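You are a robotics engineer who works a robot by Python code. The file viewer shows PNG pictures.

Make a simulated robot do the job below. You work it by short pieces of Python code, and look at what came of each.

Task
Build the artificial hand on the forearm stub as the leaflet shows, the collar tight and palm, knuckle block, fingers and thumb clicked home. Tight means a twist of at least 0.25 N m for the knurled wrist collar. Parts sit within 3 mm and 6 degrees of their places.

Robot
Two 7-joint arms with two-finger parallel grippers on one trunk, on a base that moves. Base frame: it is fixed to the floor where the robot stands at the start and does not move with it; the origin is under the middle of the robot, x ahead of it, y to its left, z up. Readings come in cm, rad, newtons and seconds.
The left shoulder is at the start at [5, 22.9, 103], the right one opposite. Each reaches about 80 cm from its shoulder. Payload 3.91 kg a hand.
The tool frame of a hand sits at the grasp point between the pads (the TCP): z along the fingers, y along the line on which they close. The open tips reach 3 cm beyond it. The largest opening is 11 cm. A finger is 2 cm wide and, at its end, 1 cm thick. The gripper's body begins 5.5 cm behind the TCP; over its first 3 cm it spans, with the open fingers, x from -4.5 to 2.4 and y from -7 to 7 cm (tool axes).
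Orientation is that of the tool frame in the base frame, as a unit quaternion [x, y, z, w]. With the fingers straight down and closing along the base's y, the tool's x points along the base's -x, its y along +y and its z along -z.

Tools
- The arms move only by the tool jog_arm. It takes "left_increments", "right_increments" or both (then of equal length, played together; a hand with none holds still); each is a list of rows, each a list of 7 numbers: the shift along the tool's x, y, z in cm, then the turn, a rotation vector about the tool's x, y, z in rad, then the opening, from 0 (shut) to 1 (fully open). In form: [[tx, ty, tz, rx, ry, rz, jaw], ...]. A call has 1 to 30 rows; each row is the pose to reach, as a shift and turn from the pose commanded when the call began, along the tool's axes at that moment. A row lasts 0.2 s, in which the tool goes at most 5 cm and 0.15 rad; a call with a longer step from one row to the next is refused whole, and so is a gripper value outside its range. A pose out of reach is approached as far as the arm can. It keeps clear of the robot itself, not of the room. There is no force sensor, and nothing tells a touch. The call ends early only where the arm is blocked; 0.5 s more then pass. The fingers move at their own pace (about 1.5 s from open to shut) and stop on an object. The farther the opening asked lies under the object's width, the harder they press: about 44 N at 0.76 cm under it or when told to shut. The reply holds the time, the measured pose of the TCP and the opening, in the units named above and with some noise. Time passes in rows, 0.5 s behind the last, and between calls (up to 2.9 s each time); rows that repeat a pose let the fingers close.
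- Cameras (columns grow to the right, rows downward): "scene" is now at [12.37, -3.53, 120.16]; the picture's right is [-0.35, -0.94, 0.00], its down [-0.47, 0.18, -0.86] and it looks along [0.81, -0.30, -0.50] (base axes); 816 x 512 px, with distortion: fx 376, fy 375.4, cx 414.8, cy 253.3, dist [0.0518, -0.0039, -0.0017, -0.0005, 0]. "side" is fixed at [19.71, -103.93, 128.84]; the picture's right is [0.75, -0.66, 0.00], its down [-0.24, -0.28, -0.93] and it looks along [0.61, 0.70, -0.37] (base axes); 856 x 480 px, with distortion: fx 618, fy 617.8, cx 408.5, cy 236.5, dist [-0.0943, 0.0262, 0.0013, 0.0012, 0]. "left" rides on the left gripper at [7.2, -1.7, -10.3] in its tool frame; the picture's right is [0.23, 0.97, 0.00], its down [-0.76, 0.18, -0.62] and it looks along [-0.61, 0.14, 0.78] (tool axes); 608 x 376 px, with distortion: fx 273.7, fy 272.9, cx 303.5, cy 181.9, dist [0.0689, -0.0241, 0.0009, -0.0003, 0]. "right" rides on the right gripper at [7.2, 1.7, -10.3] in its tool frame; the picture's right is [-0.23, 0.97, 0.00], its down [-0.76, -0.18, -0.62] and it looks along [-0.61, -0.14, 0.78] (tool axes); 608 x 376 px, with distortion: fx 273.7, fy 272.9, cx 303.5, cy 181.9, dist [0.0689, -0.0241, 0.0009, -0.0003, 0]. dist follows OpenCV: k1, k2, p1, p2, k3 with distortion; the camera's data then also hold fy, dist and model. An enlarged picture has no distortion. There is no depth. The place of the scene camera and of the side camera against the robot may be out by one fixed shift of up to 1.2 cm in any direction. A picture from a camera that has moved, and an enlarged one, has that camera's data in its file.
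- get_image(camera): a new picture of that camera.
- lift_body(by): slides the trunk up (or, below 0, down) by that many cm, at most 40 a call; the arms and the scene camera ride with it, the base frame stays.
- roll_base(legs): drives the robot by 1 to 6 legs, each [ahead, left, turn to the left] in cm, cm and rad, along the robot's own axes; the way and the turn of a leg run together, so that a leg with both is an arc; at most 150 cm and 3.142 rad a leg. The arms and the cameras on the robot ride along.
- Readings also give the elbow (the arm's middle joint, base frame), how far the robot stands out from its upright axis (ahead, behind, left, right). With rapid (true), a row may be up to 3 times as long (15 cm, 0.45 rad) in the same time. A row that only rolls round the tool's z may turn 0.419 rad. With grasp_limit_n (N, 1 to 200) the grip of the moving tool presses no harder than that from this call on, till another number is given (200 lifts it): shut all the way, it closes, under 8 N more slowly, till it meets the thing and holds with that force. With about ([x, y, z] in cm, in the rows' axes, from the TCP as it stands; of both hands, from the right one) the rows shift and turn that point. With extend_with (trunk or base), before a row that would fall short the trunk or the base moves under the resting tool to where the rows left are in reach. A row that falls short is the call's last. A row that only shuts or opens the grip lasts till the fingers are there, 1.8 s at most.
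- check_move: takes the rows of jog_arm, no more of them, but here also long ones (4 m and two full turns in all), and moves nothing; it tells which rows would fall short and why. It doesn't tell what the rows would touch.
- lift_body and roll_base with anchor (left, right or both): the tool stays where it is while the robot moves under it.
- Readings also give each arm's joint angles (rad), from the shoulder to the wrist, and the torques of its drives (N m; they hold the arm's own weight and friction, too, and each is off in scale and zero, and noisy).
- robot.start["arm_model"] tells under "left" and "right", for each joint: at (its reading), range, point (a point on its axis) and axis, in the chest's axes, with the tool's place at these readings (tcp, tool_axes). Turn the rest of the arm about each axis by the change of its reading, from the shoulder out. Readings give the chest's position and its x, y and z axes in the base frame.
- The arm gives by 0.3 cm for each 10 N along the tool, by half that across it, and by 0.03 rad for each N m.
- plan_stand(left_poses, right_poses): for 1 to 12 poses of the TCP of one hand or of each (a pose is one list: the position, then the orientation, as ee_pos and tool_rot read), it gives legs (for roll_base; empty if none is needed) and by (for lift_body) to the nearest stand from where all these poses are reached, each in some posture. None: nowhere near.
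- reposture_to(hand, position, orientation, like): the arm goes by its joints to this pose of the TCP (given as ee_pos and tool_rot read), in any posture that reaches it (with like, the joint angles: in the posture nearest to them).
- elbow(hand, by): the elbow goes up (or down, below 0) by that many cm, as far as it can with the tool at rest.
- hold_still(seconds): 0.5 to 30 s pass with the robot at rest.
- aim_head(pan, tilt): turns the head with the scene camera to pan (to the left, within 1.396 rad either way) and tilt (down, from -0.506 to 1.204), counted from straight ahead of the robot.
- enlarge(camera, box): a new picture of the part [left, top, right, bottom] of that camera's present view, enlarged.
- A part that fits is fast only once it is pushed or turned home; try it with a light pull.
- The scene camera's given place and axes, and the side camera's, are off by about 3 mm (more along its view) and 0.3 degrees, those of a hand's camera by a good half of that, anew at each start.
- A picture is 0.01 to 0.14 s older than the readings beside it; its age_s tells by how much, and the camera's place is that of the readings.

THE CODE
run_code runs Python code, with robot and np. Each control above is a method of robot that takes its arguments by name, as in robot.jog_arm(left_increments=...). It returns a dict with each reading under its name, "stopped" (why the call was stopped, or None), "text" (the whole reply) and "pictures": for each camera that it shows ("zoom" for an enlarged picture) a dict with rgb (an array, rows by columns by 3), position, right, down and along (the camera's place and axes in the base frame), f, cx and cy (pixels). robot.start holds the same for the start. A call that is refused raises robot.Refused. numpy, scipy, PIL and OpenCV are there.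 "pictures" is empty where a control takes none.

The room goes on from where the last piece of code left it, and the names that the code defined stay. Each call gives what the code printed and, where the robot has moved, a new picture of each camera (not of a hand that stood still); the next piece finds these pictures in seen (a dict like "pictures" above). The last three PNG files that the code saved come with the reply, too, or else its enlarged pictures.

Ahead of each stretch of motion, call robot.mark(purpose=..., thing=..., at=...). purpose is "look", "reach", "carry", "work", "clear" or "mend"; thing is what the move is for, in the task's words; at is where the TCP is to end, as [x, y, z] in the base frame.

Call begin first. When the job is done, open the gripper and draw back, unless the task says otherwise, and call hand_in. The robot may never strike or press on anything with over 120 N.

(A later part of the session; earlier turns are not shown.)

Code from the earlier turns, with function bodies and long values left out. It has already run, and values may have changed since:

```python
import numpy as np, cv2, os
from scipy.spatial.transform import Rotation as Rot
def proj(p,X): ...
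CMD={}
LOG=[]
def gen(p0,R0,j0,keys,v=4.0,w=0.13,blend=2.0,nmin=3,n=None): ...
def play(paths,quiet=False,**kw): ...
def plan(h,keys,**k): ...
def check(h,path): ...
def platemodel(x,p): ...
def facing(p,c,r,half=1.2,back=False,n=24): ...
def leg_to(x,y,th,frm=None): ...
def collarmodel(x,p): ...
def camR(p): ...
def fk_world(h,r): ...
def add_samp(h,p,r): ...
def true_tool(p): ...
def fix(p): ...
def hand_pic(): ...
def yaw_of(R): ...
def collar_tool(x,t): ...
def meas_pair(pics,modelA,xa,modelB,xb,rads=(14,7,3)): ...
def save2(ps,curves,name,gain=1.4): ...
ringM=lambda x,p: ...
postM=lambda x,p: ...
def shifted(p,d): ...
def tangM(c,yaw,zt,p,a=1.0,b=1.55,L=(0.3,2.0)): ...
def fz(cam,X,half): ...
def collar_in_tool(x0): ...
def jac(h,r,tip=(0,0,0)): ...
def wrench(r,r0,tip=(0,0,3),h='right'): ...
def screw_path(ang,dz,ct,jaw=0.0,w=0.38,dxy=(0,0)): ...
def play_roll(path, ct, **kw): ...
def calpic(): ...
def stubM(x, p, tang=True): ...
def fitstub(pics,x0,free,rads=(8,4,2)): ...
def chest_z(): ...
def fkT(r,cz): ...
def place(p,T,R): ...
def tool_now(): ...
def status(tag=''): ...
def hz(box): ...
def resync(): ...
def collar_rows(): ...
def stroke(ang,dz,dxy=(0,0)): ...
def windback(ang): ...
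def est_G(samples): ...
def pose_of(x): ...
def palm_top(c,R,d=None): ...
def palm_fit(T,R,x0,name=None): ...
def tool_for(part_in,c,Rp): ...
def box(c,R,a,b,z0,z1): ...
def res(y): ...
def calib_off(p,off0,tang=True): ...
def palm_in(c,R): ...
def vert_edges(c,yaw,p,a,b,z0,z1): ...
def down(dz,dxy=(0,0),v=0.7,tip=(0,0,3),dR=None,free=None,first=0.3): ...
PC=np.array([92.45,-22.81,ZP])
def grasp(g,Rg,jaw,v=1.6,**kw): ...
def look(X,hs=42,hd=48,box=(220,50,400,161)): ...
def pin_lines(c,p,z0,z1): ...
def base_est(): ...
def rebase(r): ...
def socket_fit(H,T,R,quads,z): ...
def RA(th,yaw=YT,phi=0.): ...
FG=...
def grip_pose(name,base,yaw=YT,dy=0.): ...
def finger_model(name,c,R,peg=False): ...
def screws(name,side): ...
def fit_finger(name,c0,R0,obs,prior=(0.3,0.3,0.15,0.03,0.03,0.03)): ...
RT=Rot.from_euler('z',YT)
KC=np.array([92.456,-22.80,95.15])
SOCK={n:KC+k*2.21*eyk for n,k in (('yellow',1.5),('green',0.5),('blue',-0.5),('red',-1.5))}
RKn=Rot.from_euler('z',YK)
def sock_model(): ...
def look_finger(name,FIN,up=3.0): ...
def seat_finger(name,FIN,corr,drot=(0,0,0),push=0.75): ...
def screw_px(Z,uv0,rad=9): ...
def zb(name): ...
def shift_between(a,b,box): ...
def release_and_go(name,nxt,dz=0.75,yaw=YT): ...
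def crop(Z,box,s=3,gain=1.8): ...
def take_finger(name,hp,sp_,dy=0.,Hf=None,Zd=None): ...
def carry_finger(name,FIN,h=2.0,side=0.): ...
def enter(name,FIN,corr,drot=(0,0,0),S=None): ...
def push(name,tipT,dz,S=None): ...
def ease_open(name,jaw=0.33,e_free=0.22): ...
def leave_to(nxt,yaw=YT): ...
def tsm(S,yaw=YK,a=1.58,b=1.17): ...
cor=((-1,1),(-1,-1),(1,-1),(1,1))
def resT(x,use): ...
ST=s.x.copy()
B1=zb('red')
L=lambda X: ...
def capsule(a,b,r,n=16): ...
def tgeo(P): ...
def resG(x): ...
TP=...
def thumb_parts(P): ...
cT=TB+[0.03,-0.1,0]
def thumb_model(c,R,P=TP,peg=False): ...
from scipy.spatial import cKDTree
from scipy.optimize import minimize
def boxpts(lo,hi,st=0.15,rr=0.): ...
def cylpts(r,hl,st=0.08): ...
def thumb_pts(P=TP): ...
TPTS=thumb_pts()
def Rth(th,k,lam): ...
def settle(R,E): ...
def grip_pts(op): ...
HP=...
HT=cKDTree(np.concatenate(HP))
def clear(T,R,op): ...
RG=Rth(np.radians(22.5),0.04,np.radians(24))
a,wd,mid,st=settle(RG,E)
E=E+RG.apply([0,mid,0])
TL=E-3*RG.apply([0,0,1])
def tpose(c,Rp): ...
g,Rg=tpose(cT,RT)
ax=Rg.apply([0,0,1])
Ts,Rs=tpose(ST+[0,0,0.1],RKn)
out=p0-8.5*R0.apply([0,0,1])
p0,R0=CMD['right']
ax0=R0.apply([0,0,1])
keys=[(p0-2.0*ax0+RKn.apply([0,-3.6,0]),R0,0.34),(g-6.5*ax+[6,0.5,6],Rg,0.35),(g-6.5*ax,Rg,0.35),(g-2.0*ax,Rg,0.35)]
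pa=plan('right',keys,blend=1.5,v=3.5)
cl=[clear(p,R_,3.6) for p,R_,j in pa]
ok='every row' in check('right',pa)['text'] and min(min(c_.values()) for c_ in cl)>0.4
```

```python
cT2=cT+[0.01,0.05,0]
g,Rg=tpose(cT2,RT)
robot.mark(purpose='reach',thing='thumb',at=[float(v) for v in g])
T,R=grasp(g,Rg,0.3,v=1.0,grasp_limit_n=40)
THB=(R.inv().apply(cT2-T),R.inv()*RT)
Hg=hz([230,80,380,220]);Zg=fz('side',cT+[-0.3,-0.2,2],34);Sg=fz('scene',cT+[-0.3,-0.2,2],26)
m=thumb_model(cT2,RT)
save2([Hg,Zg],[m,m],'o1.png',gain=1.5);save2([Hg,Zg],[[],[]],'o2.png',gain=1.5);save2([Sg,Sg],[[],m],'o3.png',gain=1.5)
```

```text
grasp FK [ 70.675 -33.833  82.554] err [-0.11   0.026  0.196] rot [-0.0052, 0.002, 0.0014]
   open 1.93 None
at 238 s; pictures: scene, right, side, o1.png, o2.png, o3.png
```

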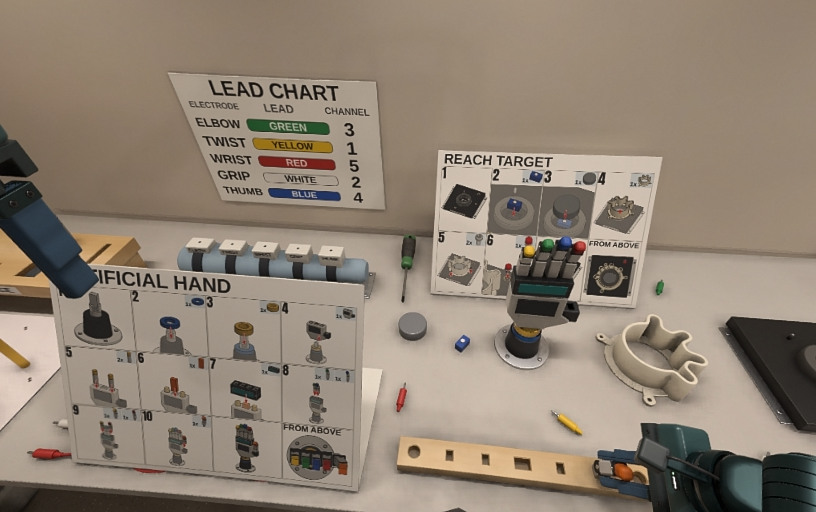

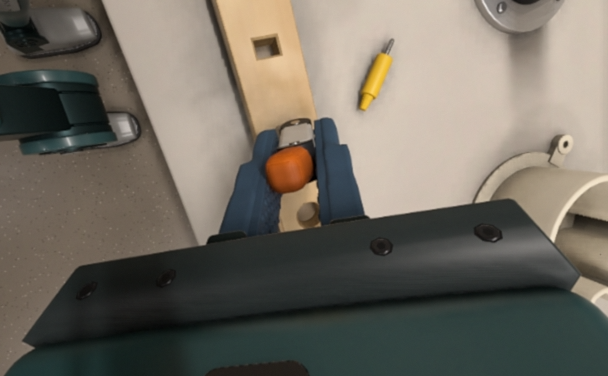

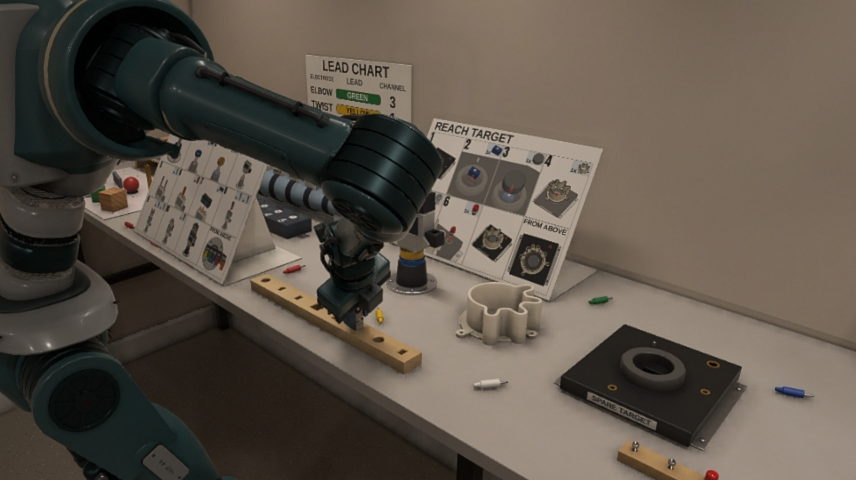

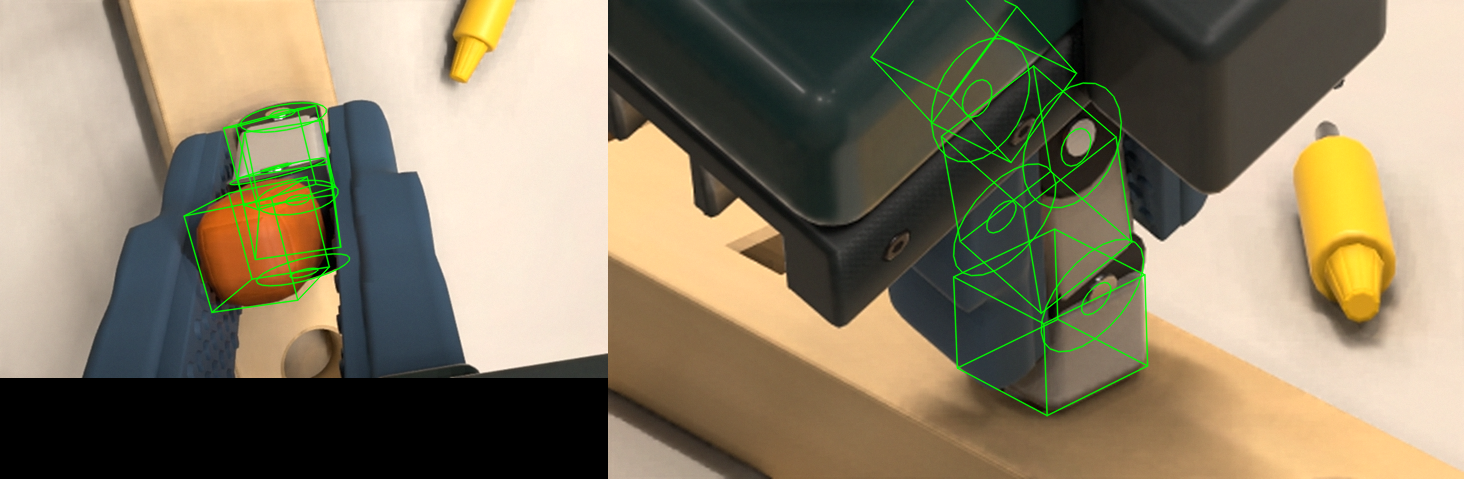

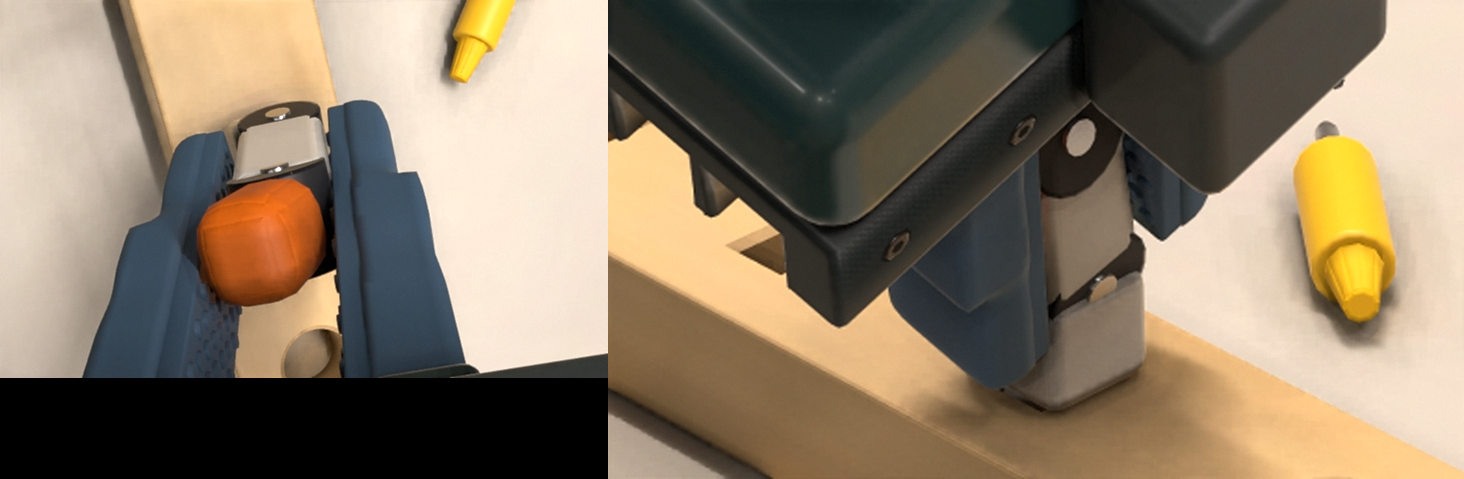

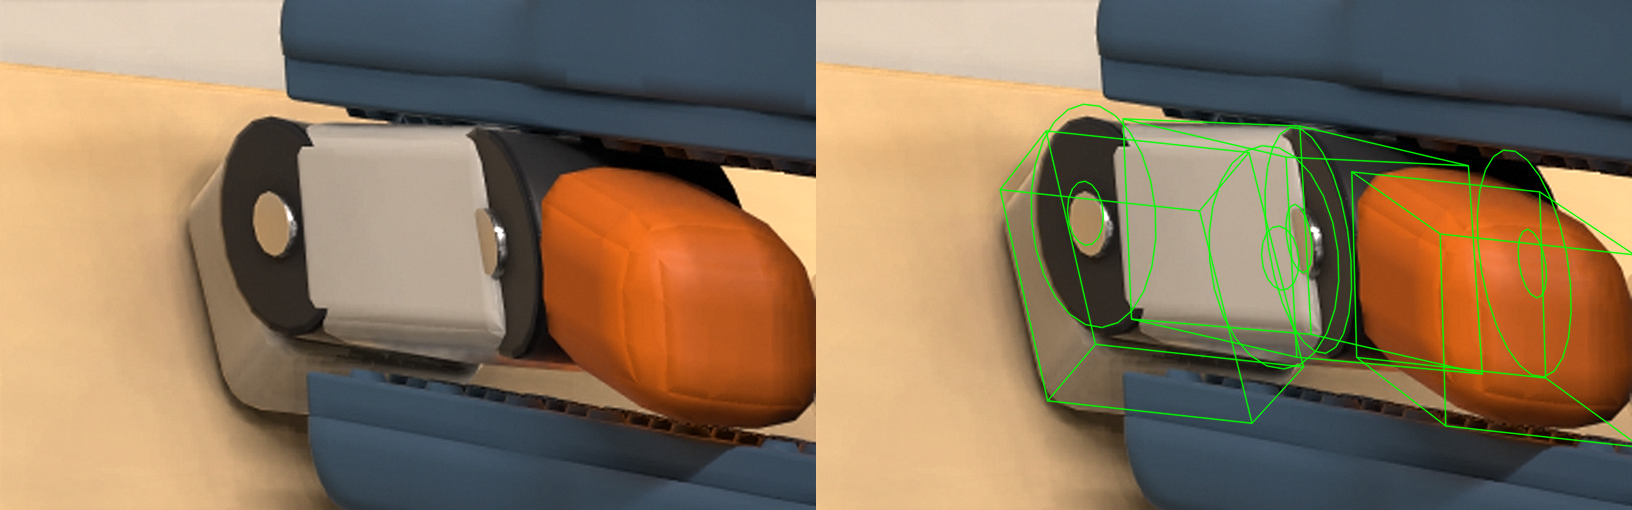

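```python
Th,Rd=tool_for(THB,ST+[0,0,2.0],RKn);p0,R0=CMD['right']
keys=[(p0+[0,0,4.0],None,0),(Th+RKn.apply([-7,-3.0,1.0]),Rd,0),(Th+RKn.apply([-0.6,-1.6,1.0]),Rd,0),(Th+[0.08,-0.05,-0.1],Rd,0)]
pa=plan('right',keys,blend=1.2,v=3.0)
PEG=boxpts([-0.6,-0.4,-1.4],[0.6,0.4,0],0.15);TALL=np.r_[TPTS[::5],PEG]
cl=[dict(clear(p,R_,1.9),thumb=round(float(HT.query(p+R_.apply(THB[0]+THB[1].apply(TALL)))[0].min()),2)) for p,R_,j in pa];print(cl[-6:])
print([np.round(p-p0,2).tolist() for p,_,_ in pa[:4]])
ok='every row' in check('right',pa)['text'] and min(min(c_.values()) for c_ in cl)>0.3
def look_thumb():
    T,R=tool_now();c=T+R.apply(THB[0]);Rf=R*THB[1]
    print('model offset',c+Rf.apply([0,0,-1.4])-ST,(Rf*RKn.inv()).as_rotvec())
    Z1=fz('scene',ST+[0,0,1.5],20);Z2=fz('side',ST+[0,0,1.5],28)
    m=thumb_model(c,Rf,peg=True)+tsm(ST)
    save2([Z1,Z2],[m,m],'o1.png',gain=2.0);save2([Z1,Z2],[[],[]],'o2.png',gain=2.0)
    Z3=hz([230,80,380,220]);save2([Z3,Z3],[[],m],'o3.png',gain=1.6)
    for Z in (Z1,Z2):
        print(Z['f'],np.linalg.norm(np.array(Z['position'])-ST)/Z['f'])
        print('peg',[np.round(proj(Z,c+Rf.apply([sx*0.575,sy*0.385,-1.4]))[0],1).tolist() for sx,sy in cor])
        print('sock',[np.round(proj(Z,ST+RKn.apply([sx*0.79,sy*0.585,0]))[0],1).tolist() for sx,sy in cor])
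    return Z1,Z2,Z3,c,Rf
if ok:
    robot.mark(purpose='carry',thing='thumb',at=[float(Th[0]),float(Th[1]),float(Th[2]-2.0)])
    play({'right':pa});status();FREE=LOG[-1]
    Z1,Z2,Z3,c,Rf=look_thumb()
```

```text
[{'fing': 7.29, 'body': 7.3, 'cam': 10.26, 'thumb': 7.7}, {'fing': 5.32, 'body': 6.4, 'cam': 8.76, 'thumb': 5.64}, {'fing': 3.26, 'body': 5.55, 'cam': 6.64, 'thumb': 3.05}, {'fing': 2.4, 'body': 4.78, 'cam': 4.94, 'thumb': 1.6}, {'fing': 1.13, 'body': 3.58, 'cam': 3.51, 'thumb': 0.89}, {'fing': 0.57, 'body': 3.03, 'cam': 2.82, 'thumb': 0.51}]
[[0.0, -0.0, 0.78], [0.01, 0.0, 3.04], [1.69, 0.03, 5.09], [4.18, 0.08, 6.7]]
right 12 rows: every row is in reach
t 240.4 stopped None base [34.98, -13.15, 0.09] chest [34.93, -13.27, 120.98]
right [ 91.74 -29.92  94.72] open 1.92 err [-0.207  0.087  0.169] rot [-0.001  0.    -0.001]
   q [ 1.292  0.939 -1.51   1.62  -1.639  0.85  -0.974] tau [11.98  2.31  6.68  0.97  0.   -0.72  0.07] elbow [63.05, -57.44, 115.41]
 FK [ 91.761 -29.947  94.715] err [-0.186  0.06   0.164] rot [-0.0006, -0.0015, -0.0035]
model offset [-0.093  0.003  0.665] [-0.001 -0.001 -0.003]
6006.0 0.011438846150525291
peg [[365.9, 356.5], [442.4, 362.2], [418.9, 278.7], [343.5, 273.1]]
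sock [[332.7, 406.3], [448.1, 414.8], [415.4, 300.4], [302.2, 292.2]]
8849.3 0.012725180335123622
peg [[370.3, 316.7], [415.9, 331.8], [475.9, 308.0], [430.3, 293.2]]
sock [[352.1, 364.5], [421.5, 387.6], [503.3, 354.6], [433.9, 331.9]]
at 240 s; pictures: scene, right, side, o1.png, o2.png, o3.png
```

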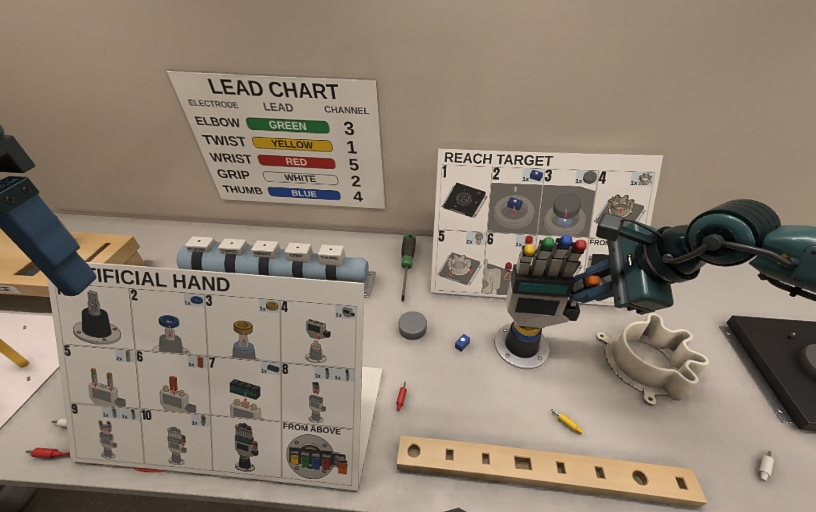

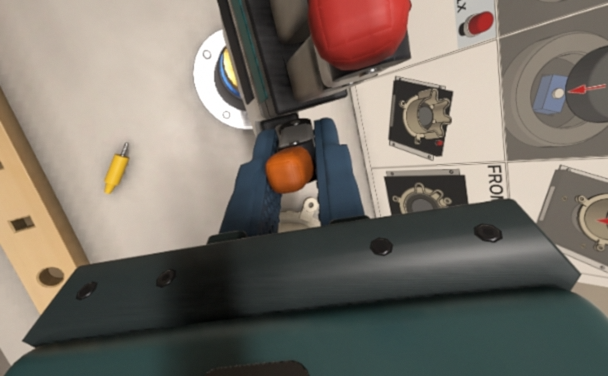

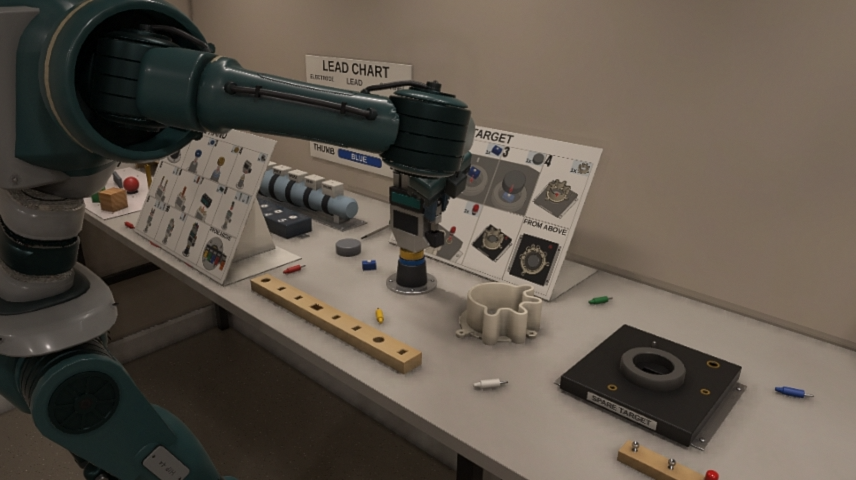

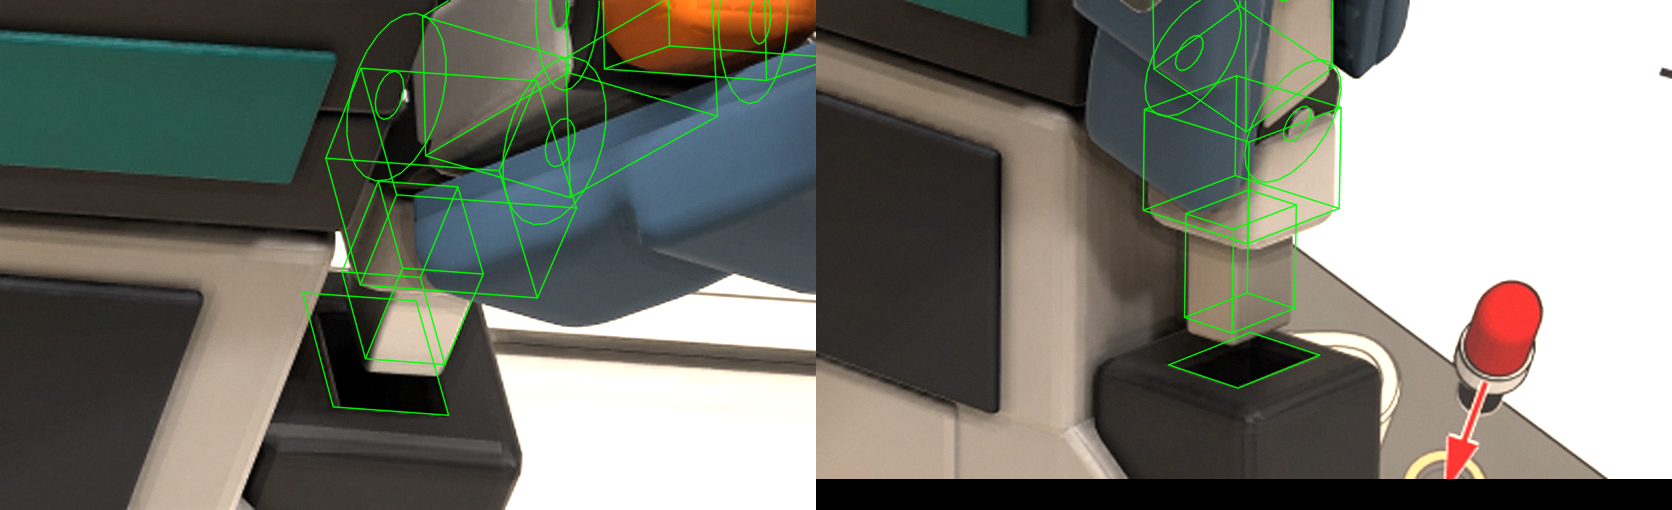

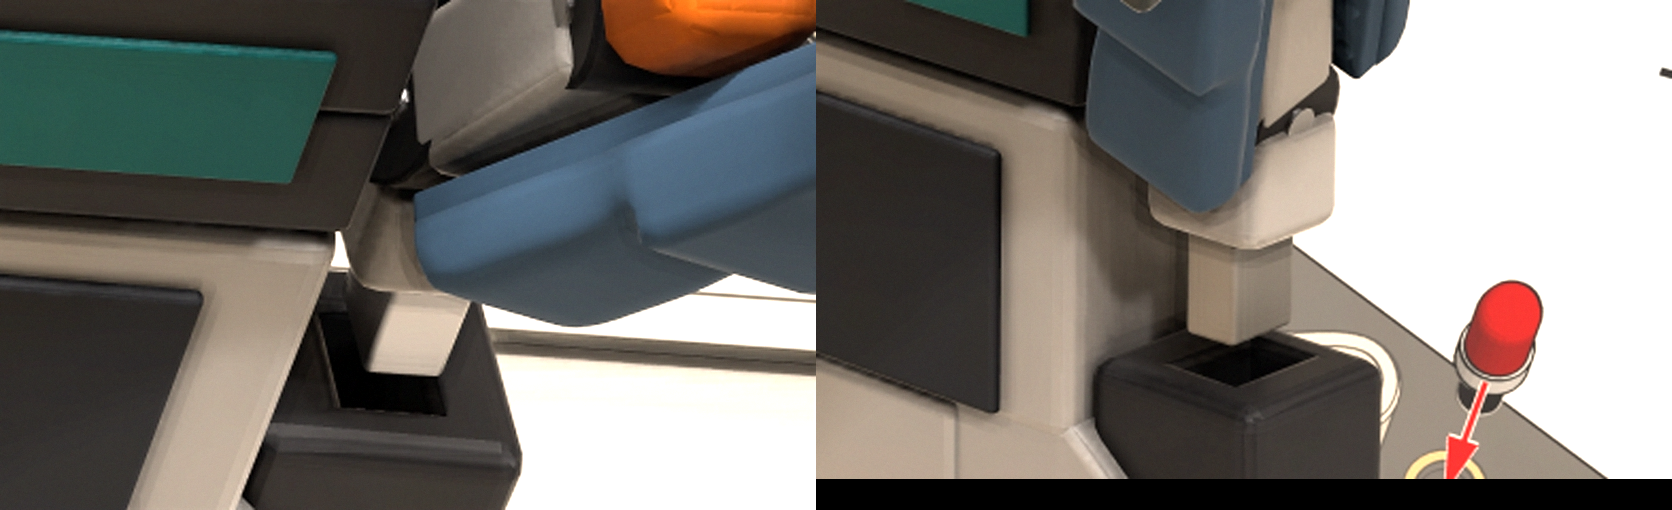

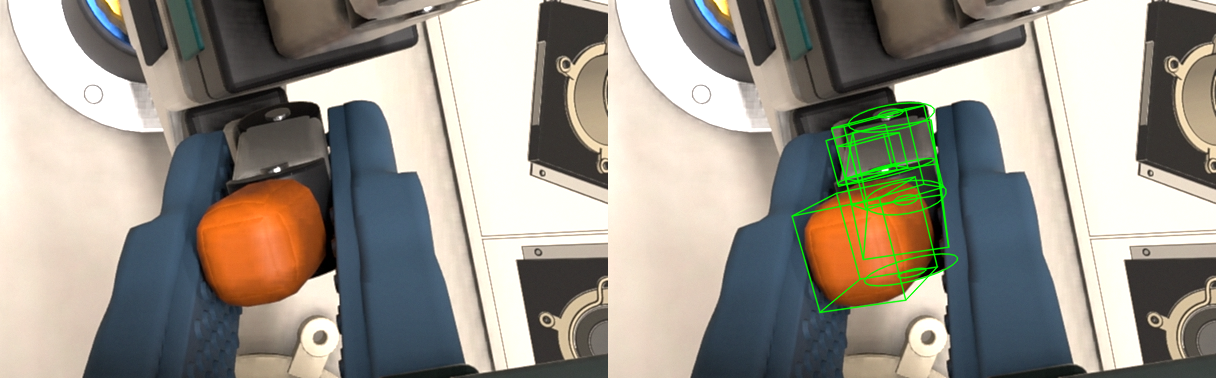

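```python
THB2=(THB[0]+THB[1].apply([0,0,-0.1]),THB[1])
depth,F,tipT=enter('thumb',THB2,(0.08,0.05),(0.001,0.004,0.003),S=ST)
B0=fz('side',ST+[0,0,1.2],26);save2([B0,fz('scene',ST+[0,0,1.0],18)],[[],[]],'o1.png',gain=2.0)
```

```text
down 1.36 FK [ 92.037 -29.949  93.595] err [-0.017  0.017  0.409] rot [-0.0009, -0.0005, 0.0013]
    F [-0.707 -1.367  4.126] M [ 0.028 -0.057 -0.094] open 1.92 None
   depth 0.5595418975258895 tip [ 0.144  0.013 -0.56 ]
at 242 s; pictures: scene, right, side, o1.png
```

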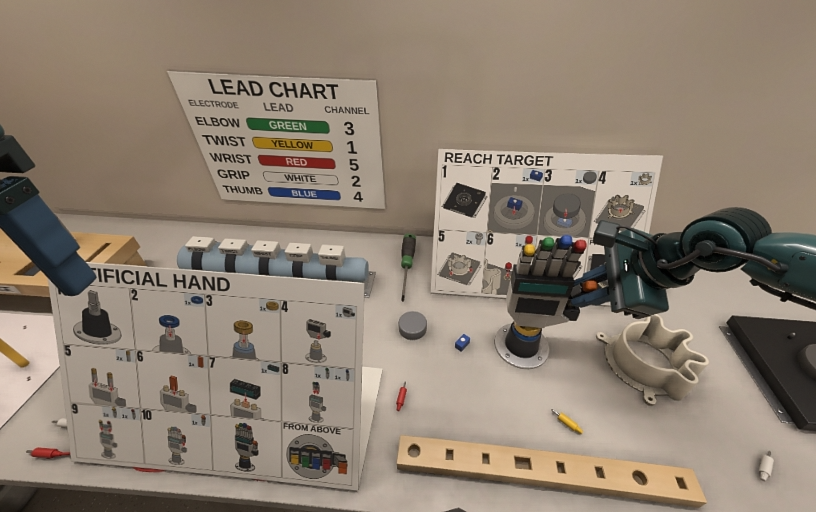

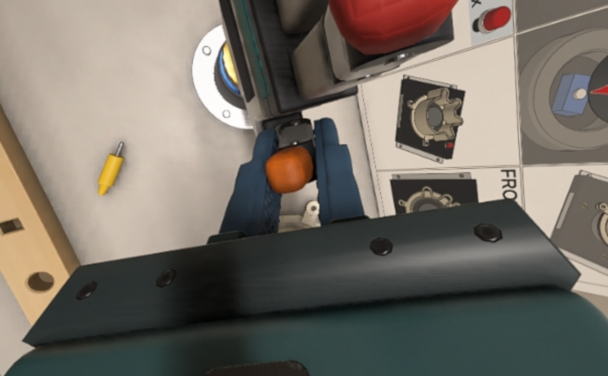

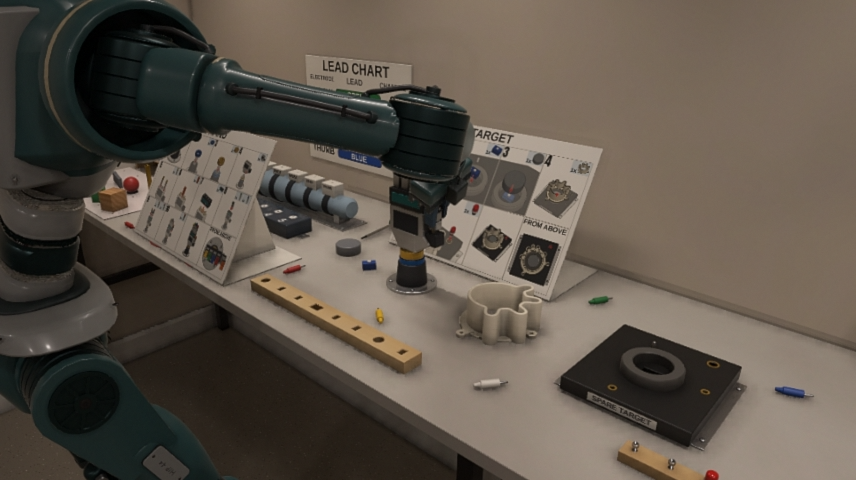

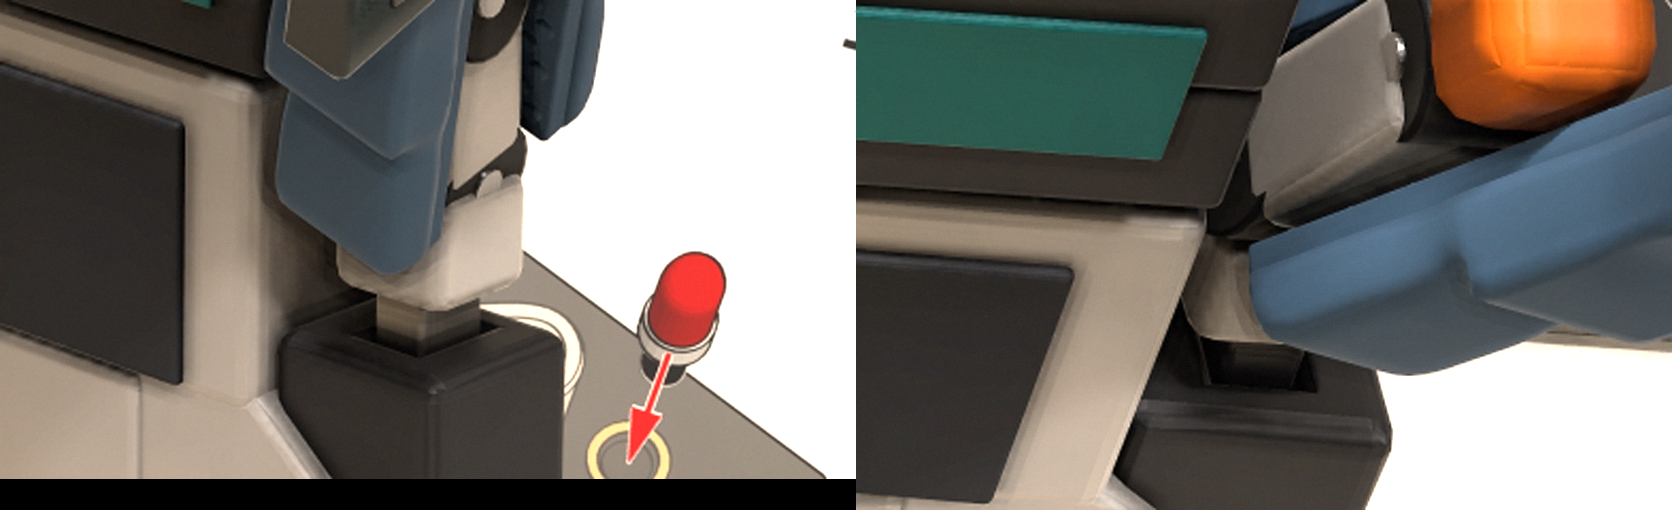

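```python
T,R=tool_now();robot.mark(purpose='work',thing='thumb',at=[float(T[0]),float(T[1]),float(T[2]-0.6)])
DRP=np.array([-0.008,0.012,0]);dz=1.15-depth+1.45
T,R,F=down(dz,(0.0,-0.03),v=0.5,tip=tipT,dR=Rot.from_rotvec(DRP),first=dz);print('depth',ST[2]-(T+R.apply(tipT))[2])
B1=fz('side',ST+[0,0,1.2],26);save2([B0,B1],[[],[]],'o1.png',gain=2.0)
```

```text
down 2.04 FK [ 92.202 -29.981  92.887] err [0.148 0.015 1.742] rot [0.0105, -0.0168, 0.0019]
    F [-5.825 -3.515 23.638] M [-0.001 -0.036 -0.027] open 1.92 None
depth 1.2581556389010728
at 243 s; pictures: scene, right, side, o1.png
```

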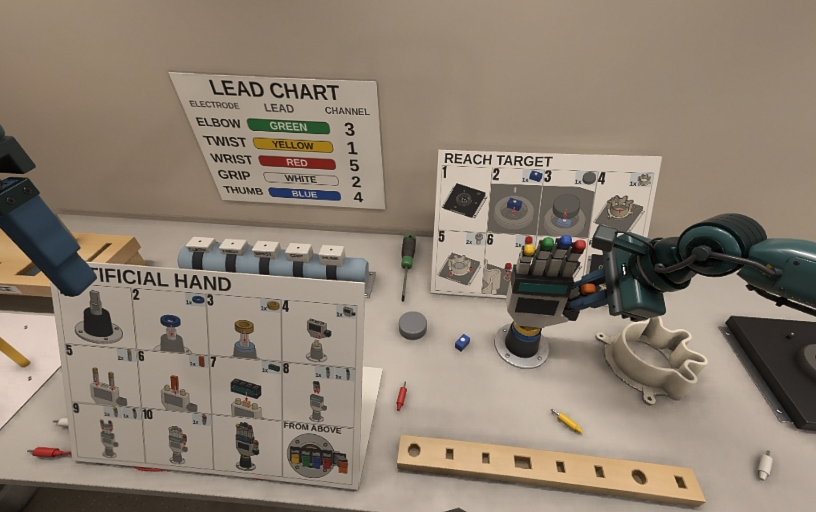

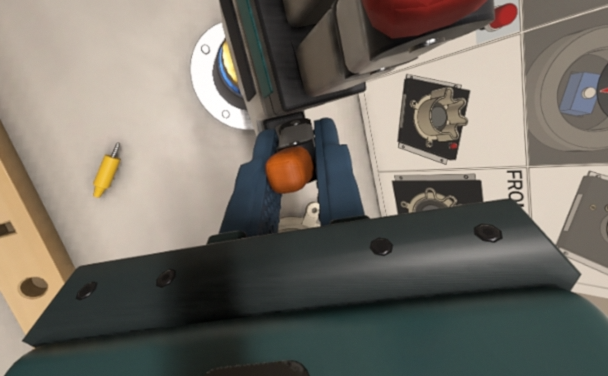

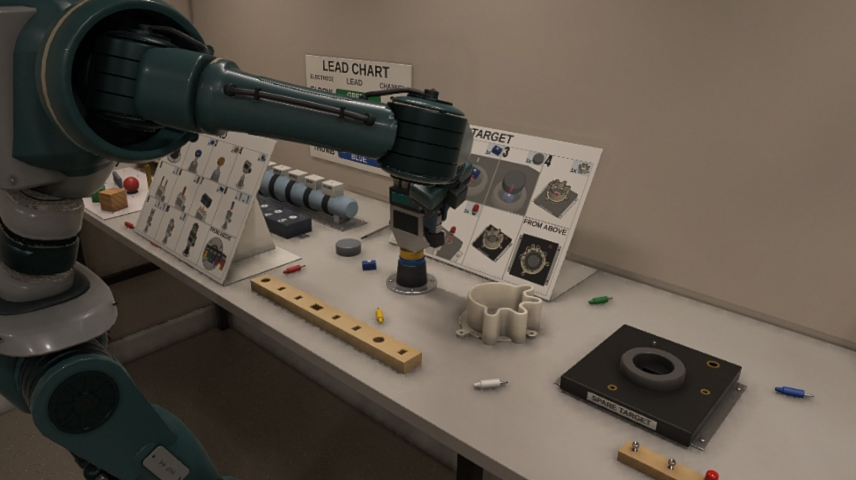

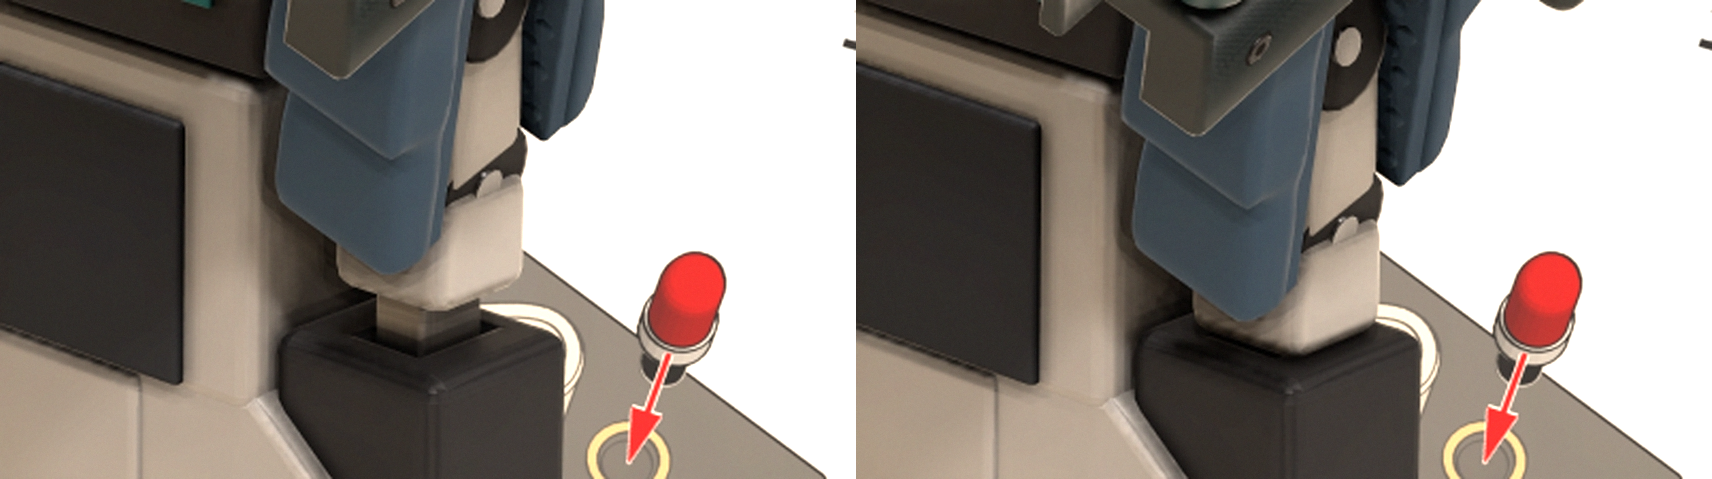

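```python
T,R=tool_now();p0,R0=CMD['right'];dzu=max(0,T[2]-p0[2]-0.22-0.2)
R1=Rot.from_rotvec(-DRP)*R0;p1=p0+[-0.05,0.0,dzu];axr=R1.apply([0,0,1]);end=np.array([80.,-40.,110.])
keys=[(p1-8*axr,R1,0.35),(end,R1,0.6)]
chk=gen(p1,R1,0.33,keys,blend=2.0,v=3.5);print([clear(p,R_,3.7) for p,R_,j in chk][:5])
if 'every row' in check('right',[(p1,R1,0.33)]+chk)['text']:
    robot.mark(purpose='clear',thing='thumb',at=[float(v) for v in end])
    pa=plan('right',[(p1,R1,0.0)],v=0.8,nmin=2)
    play({'right':pa+[(p1,R1,0.0),(p1,R1,0.33)]+chk});status()
    F1=fz('side',[92.3,-24,90.5],95);F2=fz('scene',[92.3,-24,91],80)
    save2([F1,F2],[[],[]],'o1.png',gain=1.5)
    F3=fz('side',[92.3,-25,93.5],48);B2=fz('side',ST+[0,0,1.2],26)
    save2([F3,B2],[[],[]],'o2.png',gain=1.9)
    F4=fz('side',[92.4,-22.8,81.5],40);F5=fz('scene',[91.5,-23.5,96],42)
    save2([F4,F5],[[],[]],'o3.png',gain=1.7)
```

```text
[{'fing': 1.04, 'body': 3.42, 'cam': 2.03}, {'fing': 2.09, 'body': 4.46, 'cam': 4.5}, {'fing': 3.65, 'body': 6.15, 'cam': 7.86}, {'fing': 5.0, 'body': 8.67, 'cam': 11.13}, {'fing': 6.33, 'body': 11.51, 'cam': 14.39}]
right 10 rows: every row is in reach
t 247.2 stopped None base [34.98, -13.15, 0.09] chest [34.79, -13.16, 121.05]
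right [ 79.89 -39.85 110.2 ] open 6.65 err [-0.11  0.15  0.2 ] rot [-0.002  0.003 -0.   ]
   q [ 1.494  1.463 -1.314  2.063 -1.353  1.185 -1.033] tau [ 7.55  0.61  6.5  -1.07  0.   -0.52  0.07] elbow [49.99, -65.34, 121.26]
 FK [ 79.912 -39.93  110.217] err [-0.088  0.07   0.217] rot [-0.0053, 0.0019, -0.0002]
at 247 s; pictures: scene, right, side, o1.png, o2.png, o3.png
```

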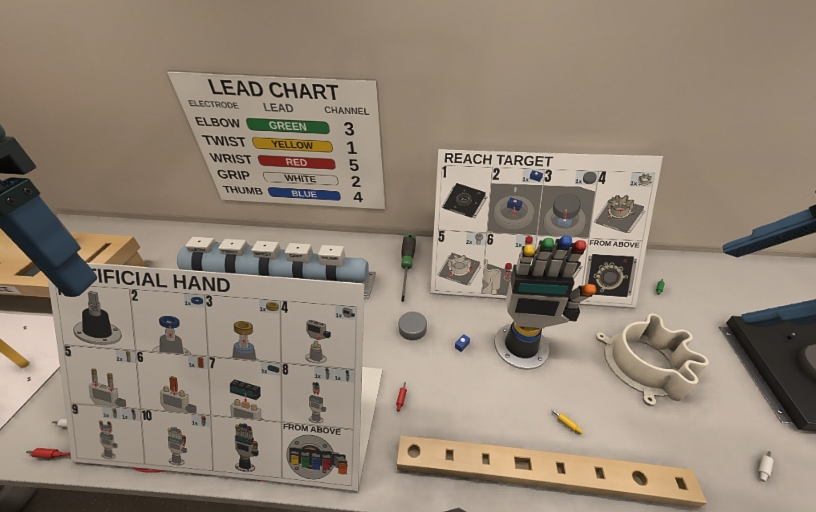

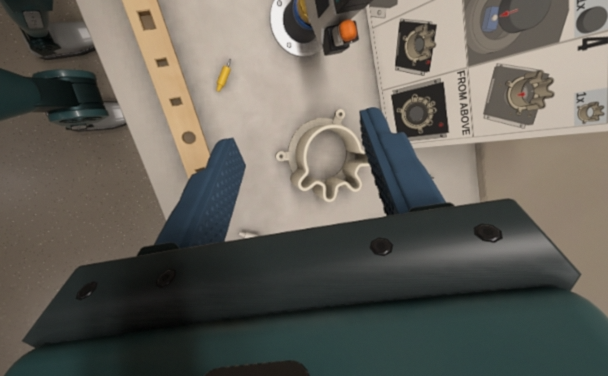

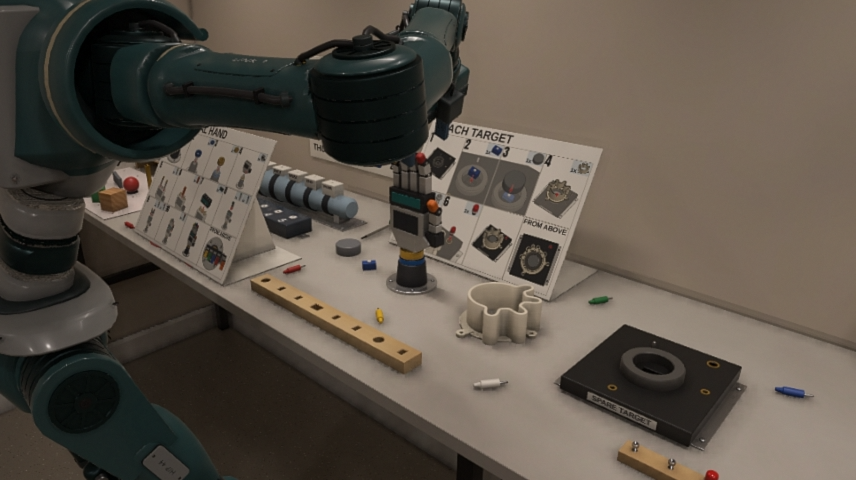

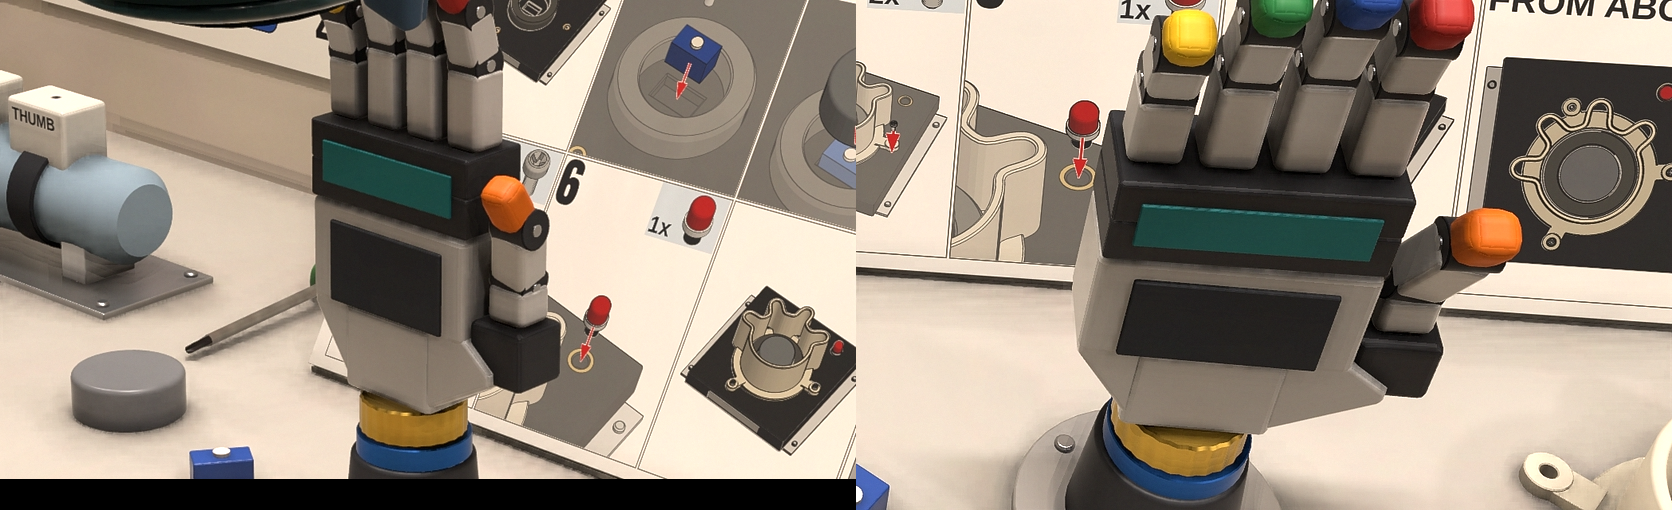

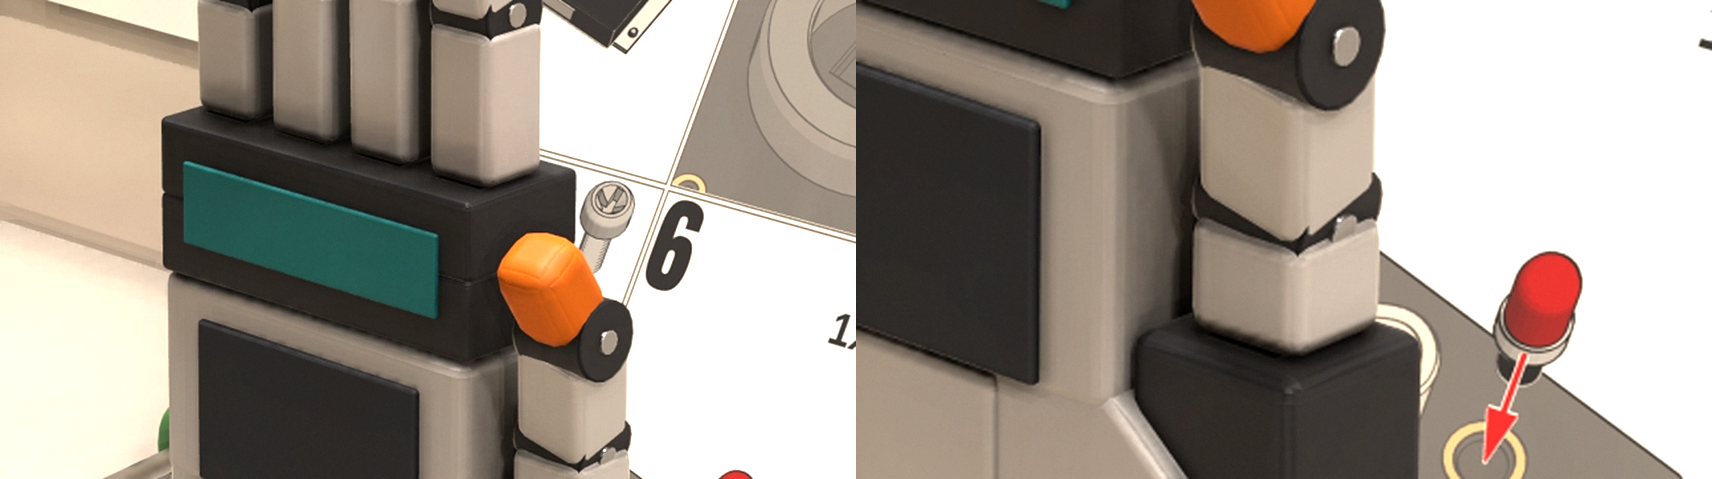

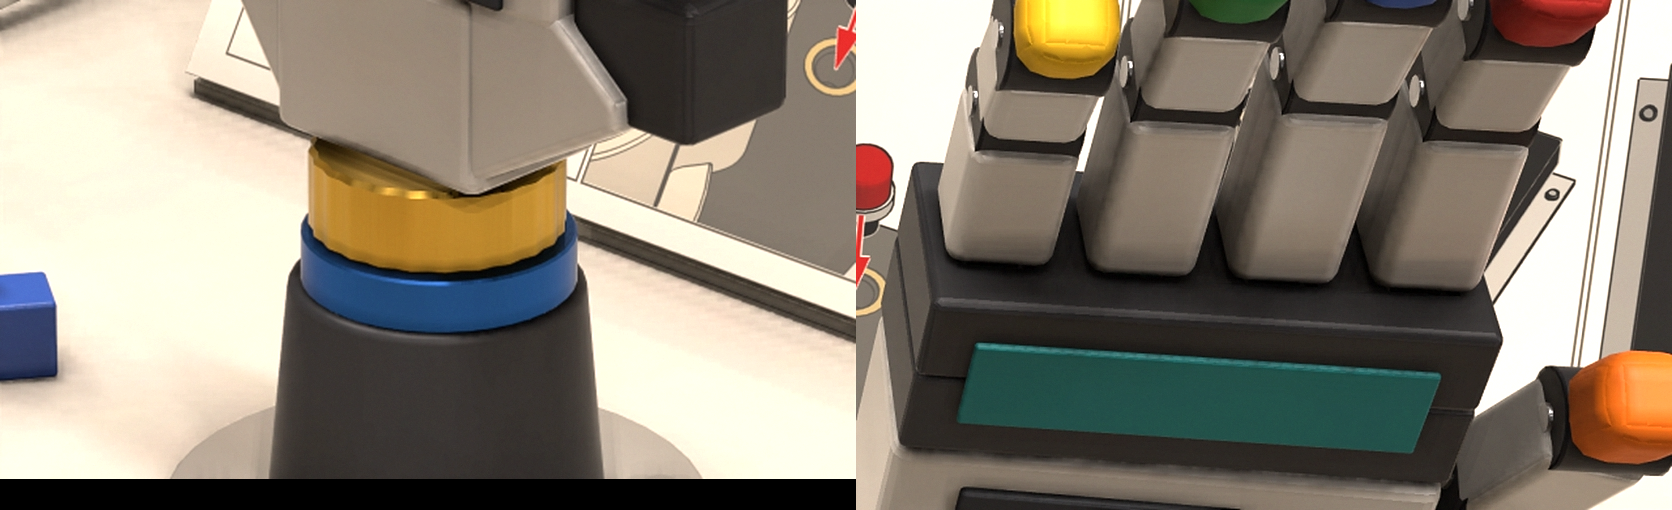

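```python
from PIL import Image
a=robot.enlarge(camera='scene',box=[140,410,362,492])['pictures']['zoom']['rgb'];Image.fromarray(a).save('o1.png')
a=robot.enlarge(camera='scene',box=[205,412,362,492])['pictures']['zoom']['rgb'];Image.fromarray(a).save('o2.png')
a=robot.enlarge(camera='scene',box=[440,228,660,372])['pictures']['zoom']['rgb'];Image.fromarray(a).save('o3.png')
print(shift_between.__doc__)
```

```text
None
at 247 s; pictures: o1.png, o2.png, o3.png
```

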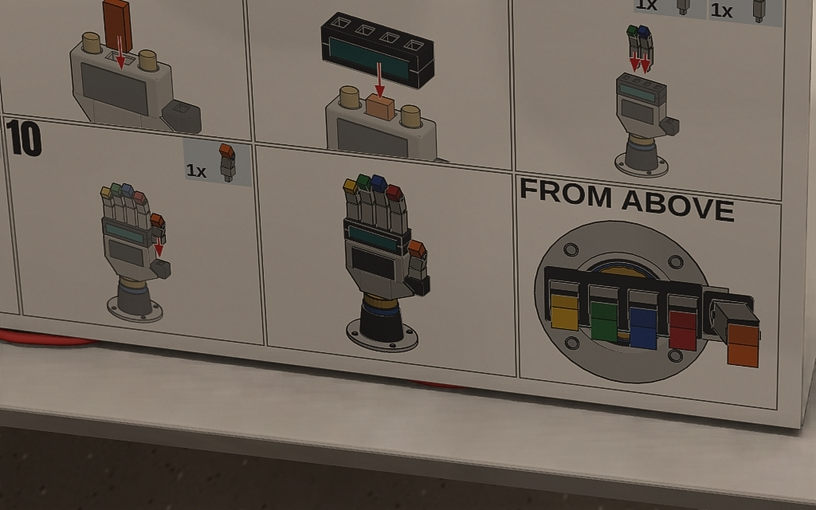

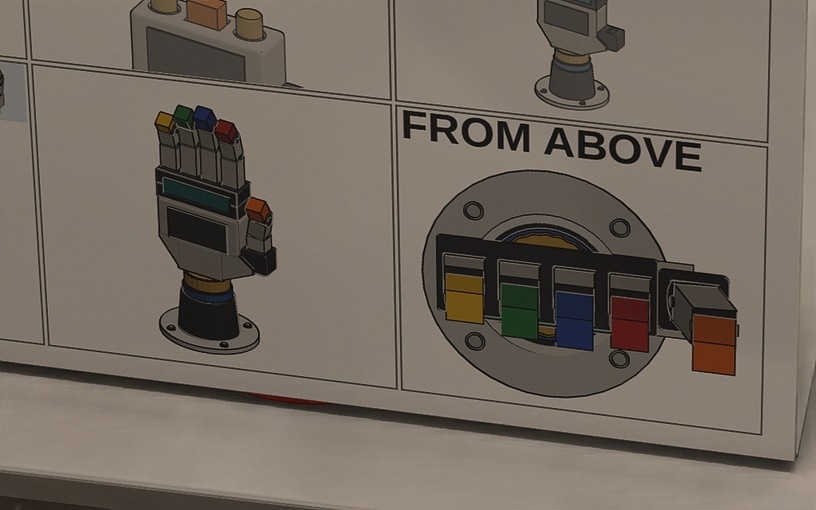

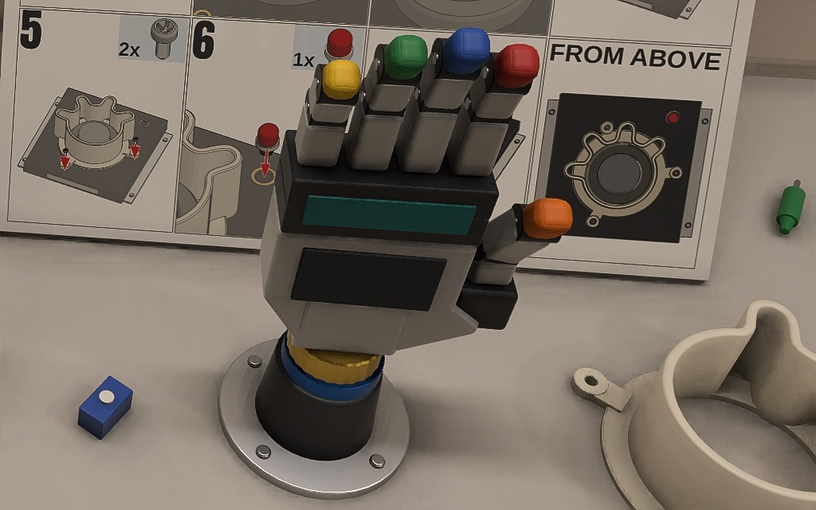

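Request:
hand_in()

```text
Handed in.
```

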